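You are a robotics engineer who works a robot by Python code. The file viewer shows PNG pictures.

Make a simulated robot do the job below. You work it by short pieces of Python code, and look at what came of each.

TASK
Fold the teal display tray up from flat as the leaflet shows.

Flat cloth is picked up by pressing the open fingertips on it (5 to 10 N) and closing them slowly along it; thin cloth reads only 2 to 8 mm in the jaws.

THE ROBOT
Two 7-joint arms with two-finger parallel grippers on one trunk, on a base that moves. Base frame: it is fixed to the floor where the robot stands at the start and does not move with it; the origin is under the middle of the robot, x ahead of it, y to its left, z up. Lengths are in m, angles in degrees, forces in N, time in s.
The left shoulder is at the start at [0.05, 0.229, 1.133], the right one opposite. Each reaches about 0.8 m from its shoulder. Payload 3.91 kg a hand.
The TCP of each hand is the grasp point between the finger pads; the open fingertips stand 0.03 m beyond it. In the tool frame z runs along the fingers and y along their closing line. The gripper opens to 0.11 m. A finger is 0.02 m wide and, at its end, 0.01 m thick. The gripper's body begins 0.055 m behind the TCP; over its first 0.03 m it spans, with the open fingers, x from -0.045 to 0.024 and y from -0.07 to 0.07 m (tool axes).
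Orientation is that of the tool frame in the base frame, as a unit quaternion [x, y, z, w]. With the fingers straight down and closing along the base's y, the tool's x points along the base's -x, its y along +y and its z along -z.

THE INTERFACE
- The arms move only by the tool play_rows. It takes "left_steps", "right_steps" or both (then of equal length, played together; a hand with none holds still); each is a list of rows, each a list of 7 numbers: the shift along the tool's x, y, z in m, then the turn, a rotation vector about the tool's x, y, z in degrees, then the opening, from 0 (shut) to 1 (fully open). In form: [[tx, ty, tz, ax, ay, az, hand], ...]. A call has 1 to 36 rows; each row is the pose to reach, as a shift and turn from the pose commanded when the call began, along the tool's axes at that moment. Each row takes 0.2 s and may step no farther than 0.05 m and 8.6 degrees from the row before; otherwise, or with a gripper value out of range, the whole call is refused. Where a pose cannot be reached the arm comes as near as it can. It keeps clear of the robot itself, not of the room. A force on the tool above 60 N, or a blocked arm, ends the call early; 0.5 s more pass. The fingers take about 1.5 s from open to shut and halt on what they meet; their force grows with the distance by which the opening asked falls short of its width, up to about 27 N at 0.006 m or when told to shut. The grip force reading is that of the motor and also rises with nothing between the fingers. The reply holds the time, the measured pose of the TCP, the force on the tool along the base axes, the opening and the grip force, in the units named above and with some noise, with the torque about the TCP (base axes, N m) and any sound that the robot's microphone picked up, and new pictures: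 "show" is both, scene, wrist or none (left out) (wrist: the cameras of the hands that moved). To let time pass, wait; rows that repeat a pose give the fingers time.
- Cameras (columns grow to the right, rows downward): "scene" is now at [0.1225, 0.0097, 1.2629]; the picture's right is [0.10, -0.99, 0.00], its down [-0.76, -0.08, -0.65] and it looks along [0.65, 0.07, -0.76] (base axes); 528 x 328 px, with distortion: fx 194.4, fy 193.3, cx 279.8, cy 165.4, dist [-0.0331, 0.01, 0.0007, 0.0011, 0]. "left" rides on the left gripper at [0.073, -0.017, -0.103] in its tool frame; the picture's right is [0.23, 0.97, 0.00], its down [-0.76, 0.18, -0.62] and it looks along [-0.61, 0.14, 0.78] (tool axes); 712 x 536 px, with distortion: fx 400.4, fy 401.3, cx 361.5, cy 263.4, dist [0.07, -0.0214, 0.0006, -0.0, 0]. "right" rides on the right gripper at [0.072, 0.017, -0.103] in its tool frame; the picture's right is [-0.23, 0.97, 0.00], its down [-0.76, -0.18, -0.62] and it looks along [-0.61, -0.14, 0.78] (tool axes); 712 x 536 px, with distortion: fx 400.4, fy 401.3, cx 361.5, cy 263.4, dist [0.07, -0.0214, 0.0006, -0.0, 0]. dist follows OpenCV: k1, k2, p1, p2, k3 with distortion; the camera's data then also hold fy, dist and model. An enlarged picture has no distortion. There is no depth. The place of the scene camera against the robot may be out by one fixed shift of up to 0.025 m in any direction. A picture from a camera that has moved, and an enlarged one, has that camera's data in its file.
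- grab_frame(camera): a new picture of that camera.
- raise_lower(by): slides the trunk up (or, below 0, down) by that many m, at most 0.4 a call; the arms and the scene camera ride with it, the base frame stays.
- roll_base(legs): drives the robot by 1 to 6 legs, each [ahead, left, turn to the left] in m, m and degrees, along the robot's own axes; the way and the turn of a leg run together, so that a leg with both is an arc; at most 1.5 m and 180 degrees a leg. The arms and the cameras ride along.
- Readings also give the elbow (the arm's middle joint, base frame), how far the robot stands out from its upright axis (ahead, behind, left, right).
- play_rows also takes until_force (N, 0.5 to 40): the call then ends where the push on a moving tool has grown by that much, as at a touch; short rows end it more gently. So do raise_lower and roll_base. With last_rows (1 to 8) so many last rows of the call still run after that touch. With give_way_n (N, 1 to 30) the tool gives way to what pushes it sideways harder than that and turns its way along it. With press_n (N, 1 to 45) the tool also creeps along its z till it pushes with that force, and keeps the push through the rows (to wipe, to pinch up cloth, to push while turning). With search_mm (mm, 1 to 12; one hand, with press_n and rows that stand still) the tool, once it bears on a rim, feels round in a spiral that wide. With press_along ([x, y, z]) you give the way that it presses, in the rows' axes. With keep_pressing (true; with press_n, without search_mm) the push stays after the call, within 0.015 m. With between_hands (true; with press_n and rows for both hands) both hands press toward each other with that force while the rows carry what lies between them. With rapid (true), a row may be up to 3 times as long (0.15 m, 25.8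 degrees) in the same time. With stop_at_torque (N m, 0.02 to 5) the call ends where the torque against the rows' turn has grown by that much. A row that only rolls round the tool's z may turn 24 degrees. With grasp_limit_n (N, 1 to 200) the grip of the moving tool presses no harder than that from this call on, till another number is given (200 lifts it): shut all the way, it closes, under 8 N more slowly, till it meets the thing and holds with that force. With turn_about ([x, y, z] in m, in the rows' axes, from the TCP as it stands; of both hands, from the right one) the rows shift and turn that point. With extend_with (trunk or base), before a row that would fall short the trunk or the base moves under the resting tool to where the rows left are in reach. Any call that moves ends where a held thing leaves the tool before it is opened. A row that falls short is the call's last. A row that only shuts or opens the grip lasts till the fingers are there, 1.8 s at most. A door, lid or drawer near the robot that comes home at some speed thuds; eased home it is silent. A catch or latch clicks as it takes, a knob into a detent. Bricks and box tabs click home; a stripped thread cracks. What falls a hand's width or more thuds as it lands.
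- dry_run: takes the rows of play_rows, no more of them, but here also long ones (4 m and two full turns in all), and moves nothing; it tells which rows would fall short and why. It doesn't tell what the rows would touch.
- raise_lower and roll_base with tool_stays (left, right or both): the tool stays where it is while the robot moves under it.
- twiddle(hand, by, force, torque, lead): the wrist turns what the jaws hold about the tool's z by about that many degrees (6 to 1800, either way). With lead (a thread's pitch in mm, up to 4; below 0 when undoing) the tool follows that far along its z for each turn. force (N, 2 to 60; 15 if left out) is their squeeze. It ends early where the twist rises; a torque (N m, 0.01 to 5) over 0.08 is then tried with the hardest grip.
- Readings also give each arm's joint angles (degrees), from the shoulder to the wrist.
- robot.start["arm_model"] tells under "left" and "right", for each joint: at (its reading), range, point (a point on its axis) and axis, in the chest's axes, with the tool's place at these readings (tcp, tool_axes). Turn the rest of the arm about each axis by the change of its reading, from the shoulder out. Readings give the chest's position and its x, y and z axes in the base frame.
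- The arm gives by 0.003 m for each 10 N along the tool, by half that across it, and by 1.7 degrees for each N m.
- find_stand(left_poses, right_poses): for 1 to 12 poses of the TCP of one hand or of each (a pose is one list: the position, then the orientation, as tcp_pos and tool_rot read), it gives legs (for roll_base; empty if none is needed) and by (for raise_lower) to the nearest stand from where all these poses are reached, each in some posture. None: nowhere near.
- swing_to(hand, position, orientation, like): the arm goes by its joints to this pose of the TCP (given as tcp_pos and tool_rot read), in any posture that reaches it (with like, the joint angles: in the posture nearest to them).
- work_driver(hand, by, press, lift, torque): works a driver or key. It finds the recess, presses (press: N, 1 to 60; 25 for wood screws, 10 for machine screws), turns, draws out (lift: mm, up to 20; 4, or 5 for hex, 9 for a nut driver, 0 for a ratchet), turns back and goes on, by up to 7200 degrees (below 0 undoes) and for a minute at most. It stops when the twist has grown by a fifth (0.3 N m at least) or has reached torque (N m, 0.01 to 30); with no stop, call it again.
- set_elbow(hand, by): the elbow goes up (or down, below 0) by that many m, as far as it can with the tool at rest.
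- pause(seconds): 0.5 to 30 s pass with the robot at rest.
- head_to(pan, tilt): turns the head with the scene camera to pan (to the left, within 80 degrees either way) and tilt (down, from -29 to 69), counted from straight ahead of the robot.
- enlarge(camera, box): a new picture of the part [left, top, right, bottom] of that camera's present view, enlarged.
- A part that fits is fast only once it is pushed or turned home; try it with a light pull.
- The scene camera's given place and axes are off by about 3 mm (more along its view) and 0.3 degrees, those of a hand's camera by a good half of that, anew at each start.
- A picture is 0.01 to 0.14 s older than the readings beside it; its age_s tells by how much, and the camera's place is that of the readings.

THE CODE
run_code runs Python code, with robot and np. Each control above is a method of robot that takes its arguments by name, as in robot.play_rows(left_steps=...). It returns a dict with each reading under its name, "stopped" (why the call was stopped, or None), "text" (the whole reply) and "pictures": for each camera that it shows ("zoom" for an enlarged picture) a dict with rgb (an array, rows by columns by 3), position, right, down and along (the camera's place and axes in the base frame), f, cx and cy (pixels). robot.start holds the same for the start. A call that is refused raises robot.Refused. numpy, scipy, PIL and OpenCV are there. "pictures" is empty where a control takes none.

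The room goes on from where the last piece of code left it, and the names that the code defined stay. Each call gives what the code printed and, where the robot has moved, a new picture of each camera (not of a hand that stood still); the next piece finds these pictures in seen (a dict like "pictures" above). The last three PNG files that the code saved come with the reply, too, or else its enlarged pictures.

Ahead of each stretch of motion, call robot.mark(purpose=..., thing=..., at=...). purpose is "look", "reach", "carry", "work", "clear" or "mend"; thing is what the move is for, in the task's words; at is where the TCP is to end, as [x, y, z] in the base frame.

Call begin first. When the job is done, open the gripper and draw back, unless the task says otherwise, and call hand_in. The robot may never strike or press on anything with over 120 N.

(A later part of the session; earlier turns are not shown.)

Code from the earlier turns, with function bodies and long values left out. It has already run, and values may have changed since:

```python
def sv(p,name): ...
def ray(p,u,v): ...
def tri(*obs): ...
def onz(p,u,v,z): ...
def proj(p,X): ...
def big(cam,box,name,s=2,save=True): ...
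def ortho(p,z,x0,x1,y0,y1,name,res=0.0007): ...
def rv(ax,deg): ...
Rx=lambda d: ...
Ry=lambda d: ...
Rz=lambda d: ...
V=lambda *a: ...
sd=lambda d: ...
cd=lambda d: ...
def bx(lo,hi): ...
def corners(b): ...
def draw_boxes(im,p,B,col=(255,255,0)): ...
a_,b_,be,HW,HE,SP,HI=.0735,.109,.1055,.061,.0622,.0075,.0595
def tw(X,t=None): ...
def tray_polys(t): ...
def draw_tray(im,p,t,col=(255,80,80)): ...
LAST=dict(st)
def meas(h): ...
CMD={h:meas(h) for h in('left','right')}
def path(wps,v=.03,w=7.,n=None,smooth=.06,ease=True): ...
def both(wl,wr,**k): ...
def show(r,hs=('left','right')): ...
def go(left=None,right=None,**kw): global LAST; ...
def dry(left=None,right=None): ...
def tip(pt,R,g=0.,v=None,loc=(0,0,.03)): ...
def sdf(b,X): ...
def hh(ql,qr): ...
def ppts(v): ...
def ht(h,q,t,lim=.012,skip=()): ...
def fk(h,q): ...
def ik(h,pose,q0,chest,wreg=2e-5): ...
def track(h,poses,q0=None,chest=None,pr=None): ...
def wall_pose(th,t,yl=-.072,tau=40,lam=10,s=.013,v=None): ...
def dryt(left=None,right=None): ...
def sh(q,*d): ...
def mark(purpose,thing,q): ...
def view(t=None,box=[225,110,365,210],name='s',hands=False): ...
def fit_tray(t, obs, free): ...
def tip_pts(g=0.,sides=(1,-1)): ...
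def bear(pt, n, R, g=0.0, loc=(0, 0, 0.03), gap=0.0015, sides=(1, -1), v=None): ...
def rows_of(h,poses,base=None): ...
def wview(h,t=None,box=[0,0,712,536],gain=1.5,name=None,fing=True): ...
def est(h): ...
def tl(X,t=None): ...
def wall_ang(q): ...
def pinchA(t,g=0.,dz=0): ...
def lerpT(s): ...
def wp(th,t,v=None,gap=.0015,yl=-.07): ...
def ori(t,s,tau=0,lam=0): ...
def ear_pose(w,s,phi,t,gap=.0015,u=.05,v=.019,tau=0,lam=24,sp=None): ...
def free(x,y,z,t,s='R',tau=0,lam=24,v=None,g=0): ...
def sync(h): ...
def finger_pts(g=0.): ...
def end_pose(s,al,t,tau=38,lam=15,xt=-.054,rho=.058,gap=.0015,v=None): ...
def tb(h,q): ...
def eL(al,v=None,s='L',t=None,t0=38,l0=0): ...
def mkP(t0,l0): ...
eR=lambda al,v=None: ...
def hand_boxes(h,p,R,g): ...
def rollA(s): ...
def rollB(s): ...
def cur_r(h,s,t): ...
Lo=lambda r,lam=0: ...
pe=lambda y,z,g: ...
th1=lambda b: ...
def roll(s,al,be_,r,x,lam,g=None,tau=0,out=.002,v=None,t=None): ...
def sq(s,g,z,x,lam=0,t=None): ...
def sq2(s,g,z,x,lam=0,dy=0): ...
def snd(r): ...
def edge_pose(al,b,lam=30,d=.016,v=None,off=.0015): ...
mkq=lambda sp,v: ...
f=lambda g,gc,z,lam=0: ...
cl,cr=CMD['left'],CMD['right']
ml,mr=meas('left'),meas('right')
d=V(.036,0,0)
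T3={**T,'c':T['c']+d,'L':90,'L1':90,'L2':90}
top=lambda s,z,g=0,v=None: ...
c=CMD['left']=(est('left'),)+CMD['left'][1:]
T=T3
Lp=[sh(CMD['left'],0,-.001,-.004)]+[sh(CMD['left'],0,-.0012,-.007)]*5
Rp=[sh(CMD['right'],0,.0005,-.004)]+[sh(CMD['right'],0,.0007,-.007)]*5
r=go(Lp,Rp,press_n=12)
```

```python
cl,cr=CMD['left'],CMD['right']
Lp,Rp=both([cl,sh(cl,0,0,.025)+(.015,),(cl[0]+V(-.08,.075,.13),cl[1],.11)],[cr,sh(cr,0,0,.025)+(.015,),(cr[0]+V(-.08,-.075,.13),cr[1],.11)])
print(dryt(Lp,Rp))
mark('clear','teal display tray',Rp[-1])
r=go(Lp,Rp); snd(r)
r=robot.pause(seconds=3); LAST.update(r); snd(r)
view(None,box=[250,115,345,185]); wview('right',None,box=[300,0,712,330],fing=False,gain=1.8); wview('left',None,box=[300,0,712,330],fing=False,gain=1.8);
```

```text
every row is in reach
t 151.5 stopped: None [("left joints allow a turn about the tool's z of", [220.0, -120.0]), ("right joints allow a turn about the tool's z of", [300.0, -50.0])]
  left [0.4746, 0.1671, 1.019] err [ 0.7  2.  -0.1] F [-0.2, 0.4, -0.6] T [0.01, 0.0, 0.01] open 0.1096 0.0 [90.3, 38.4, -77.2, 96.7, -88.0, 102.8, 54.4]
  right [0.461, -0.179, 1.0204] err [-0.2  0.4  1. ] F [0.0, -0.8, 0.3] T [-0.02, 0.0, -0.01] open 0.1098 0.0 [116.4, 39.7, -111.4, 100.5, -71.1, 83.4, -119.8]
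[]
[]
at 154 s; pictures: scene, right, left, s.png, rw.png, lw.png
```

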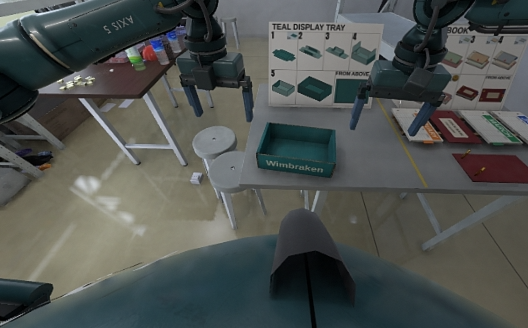

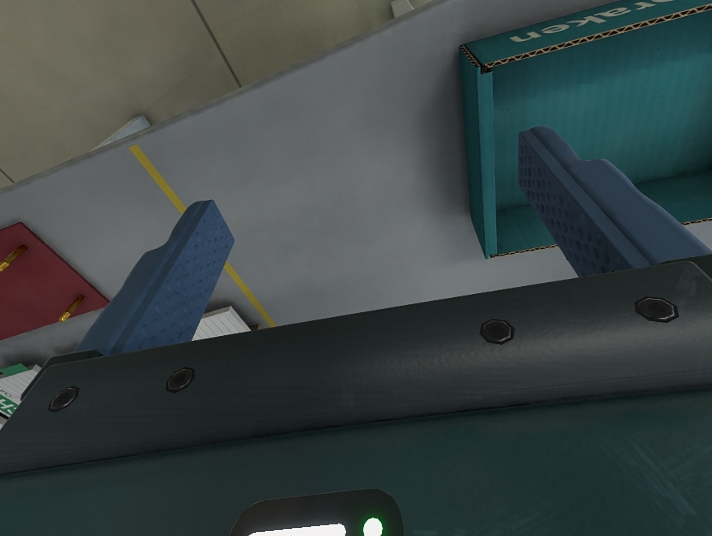

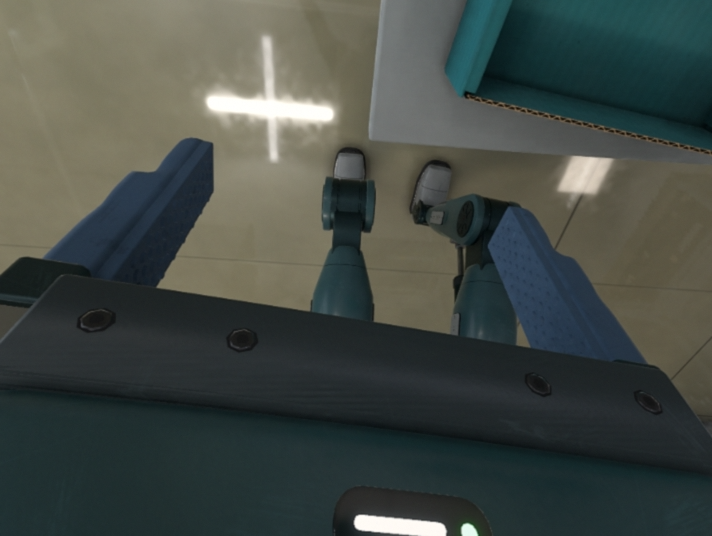

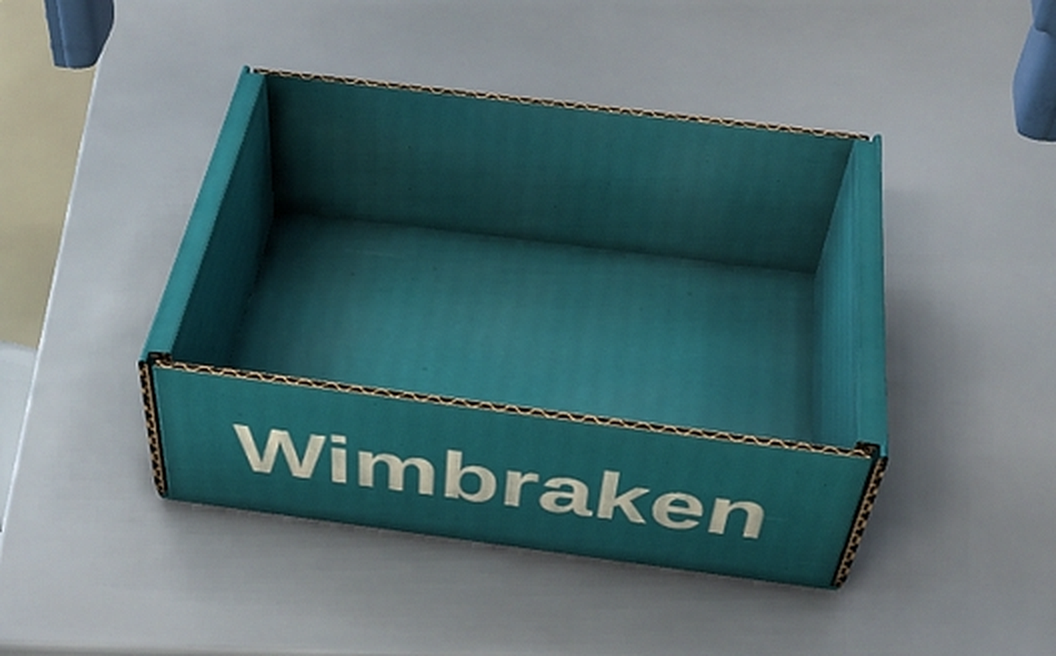

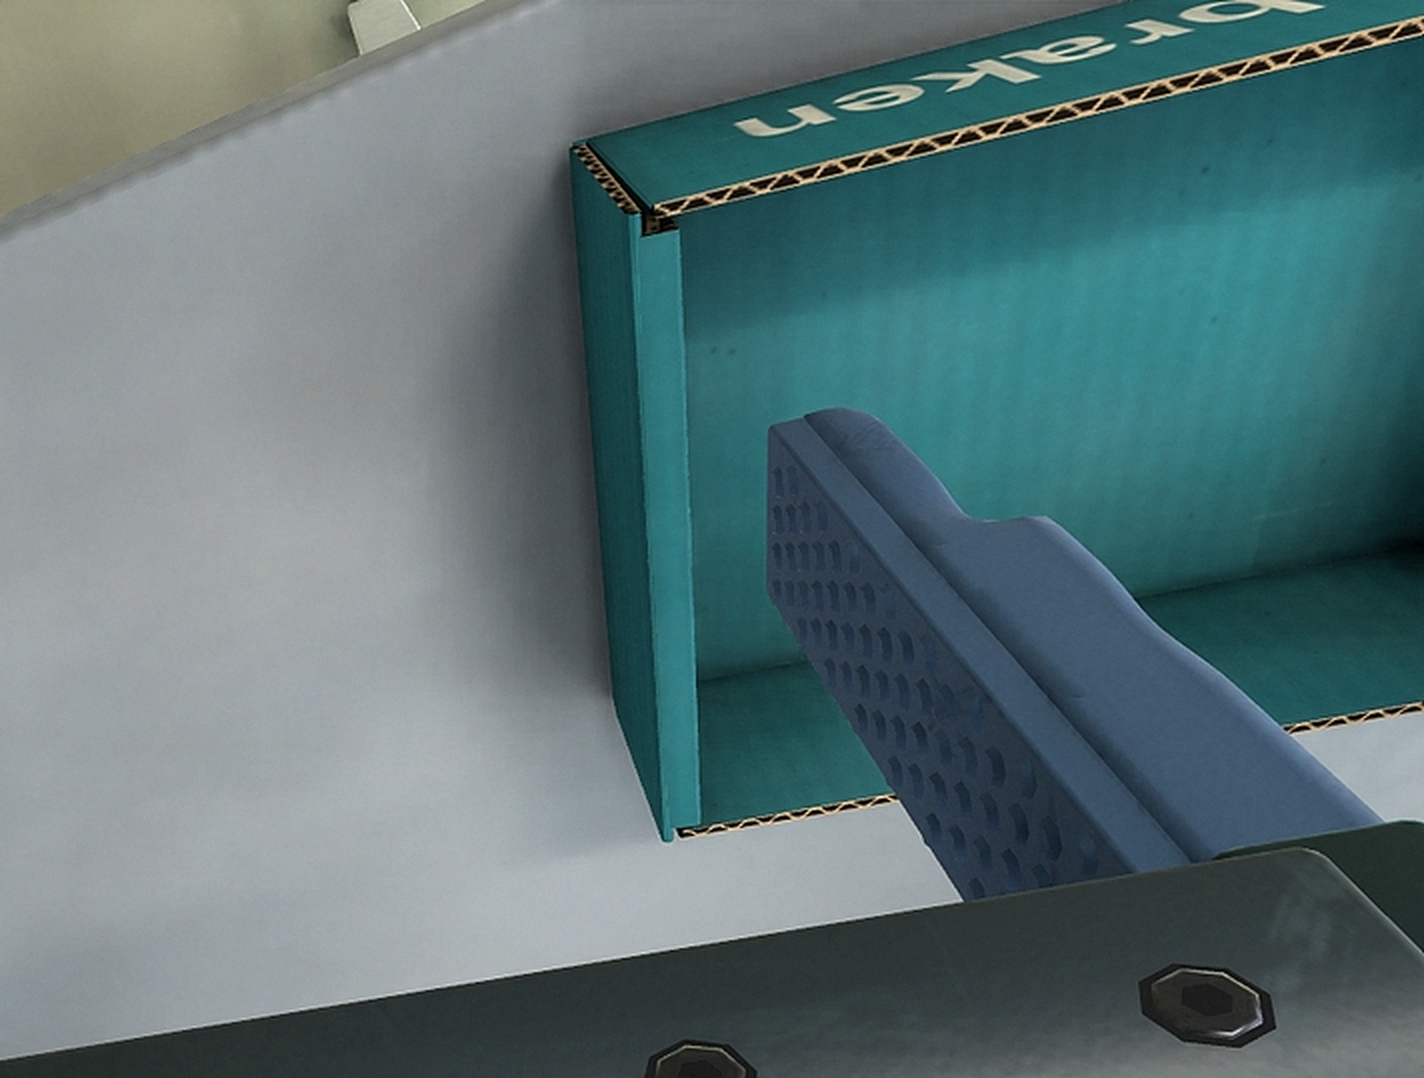

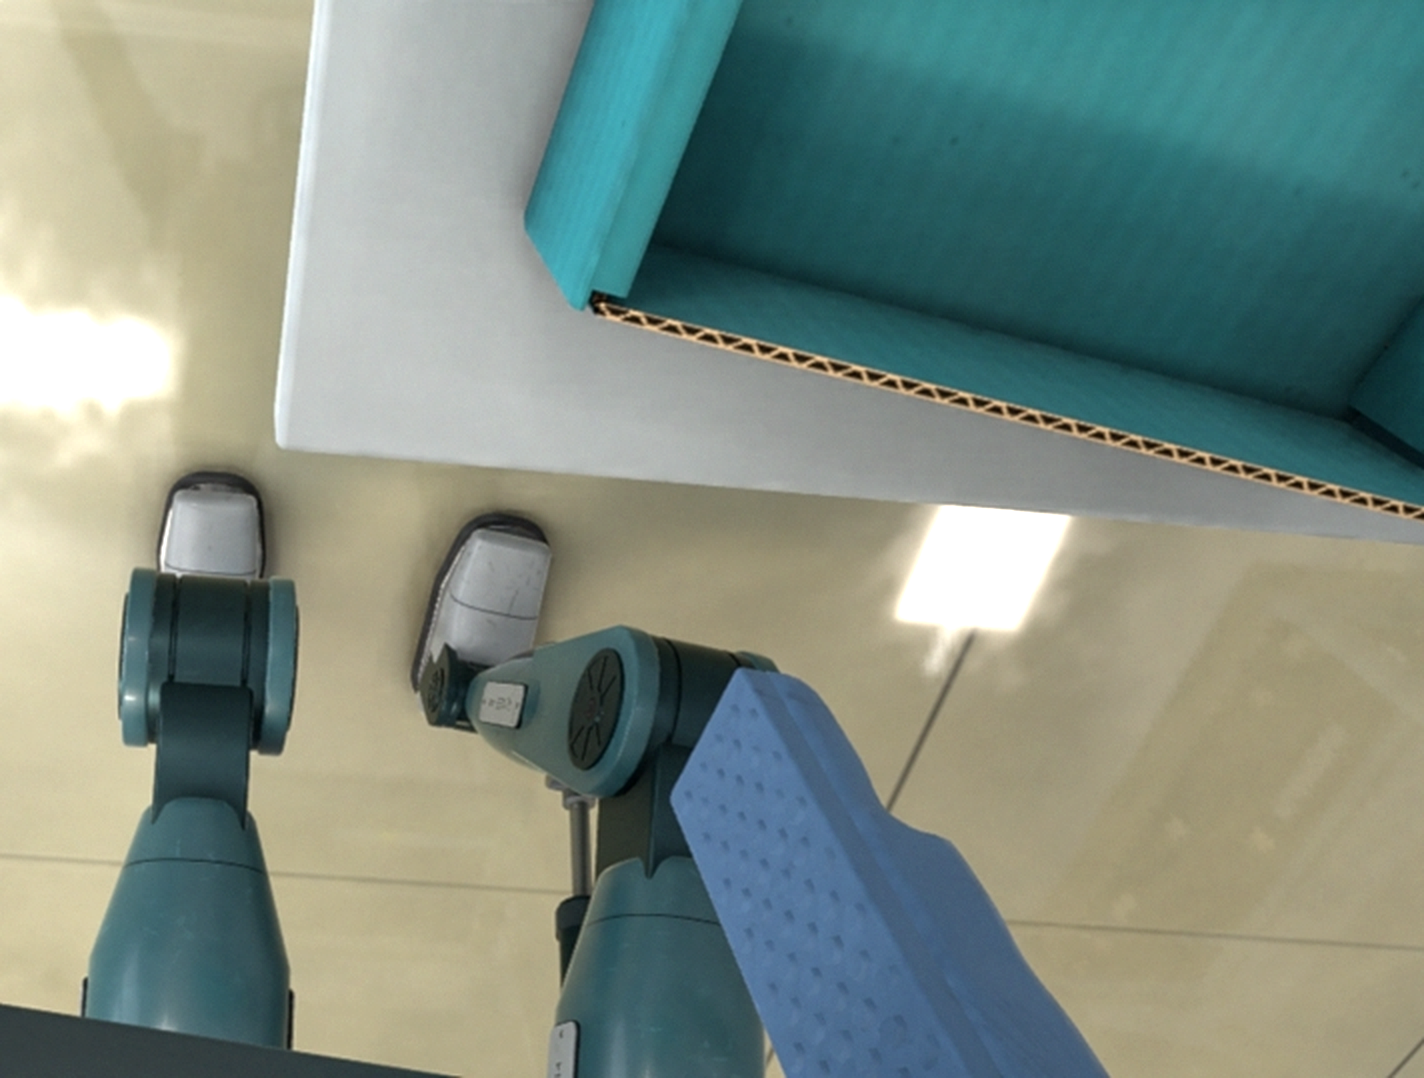

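Request:
hand_in()

```text
Handed in.
```

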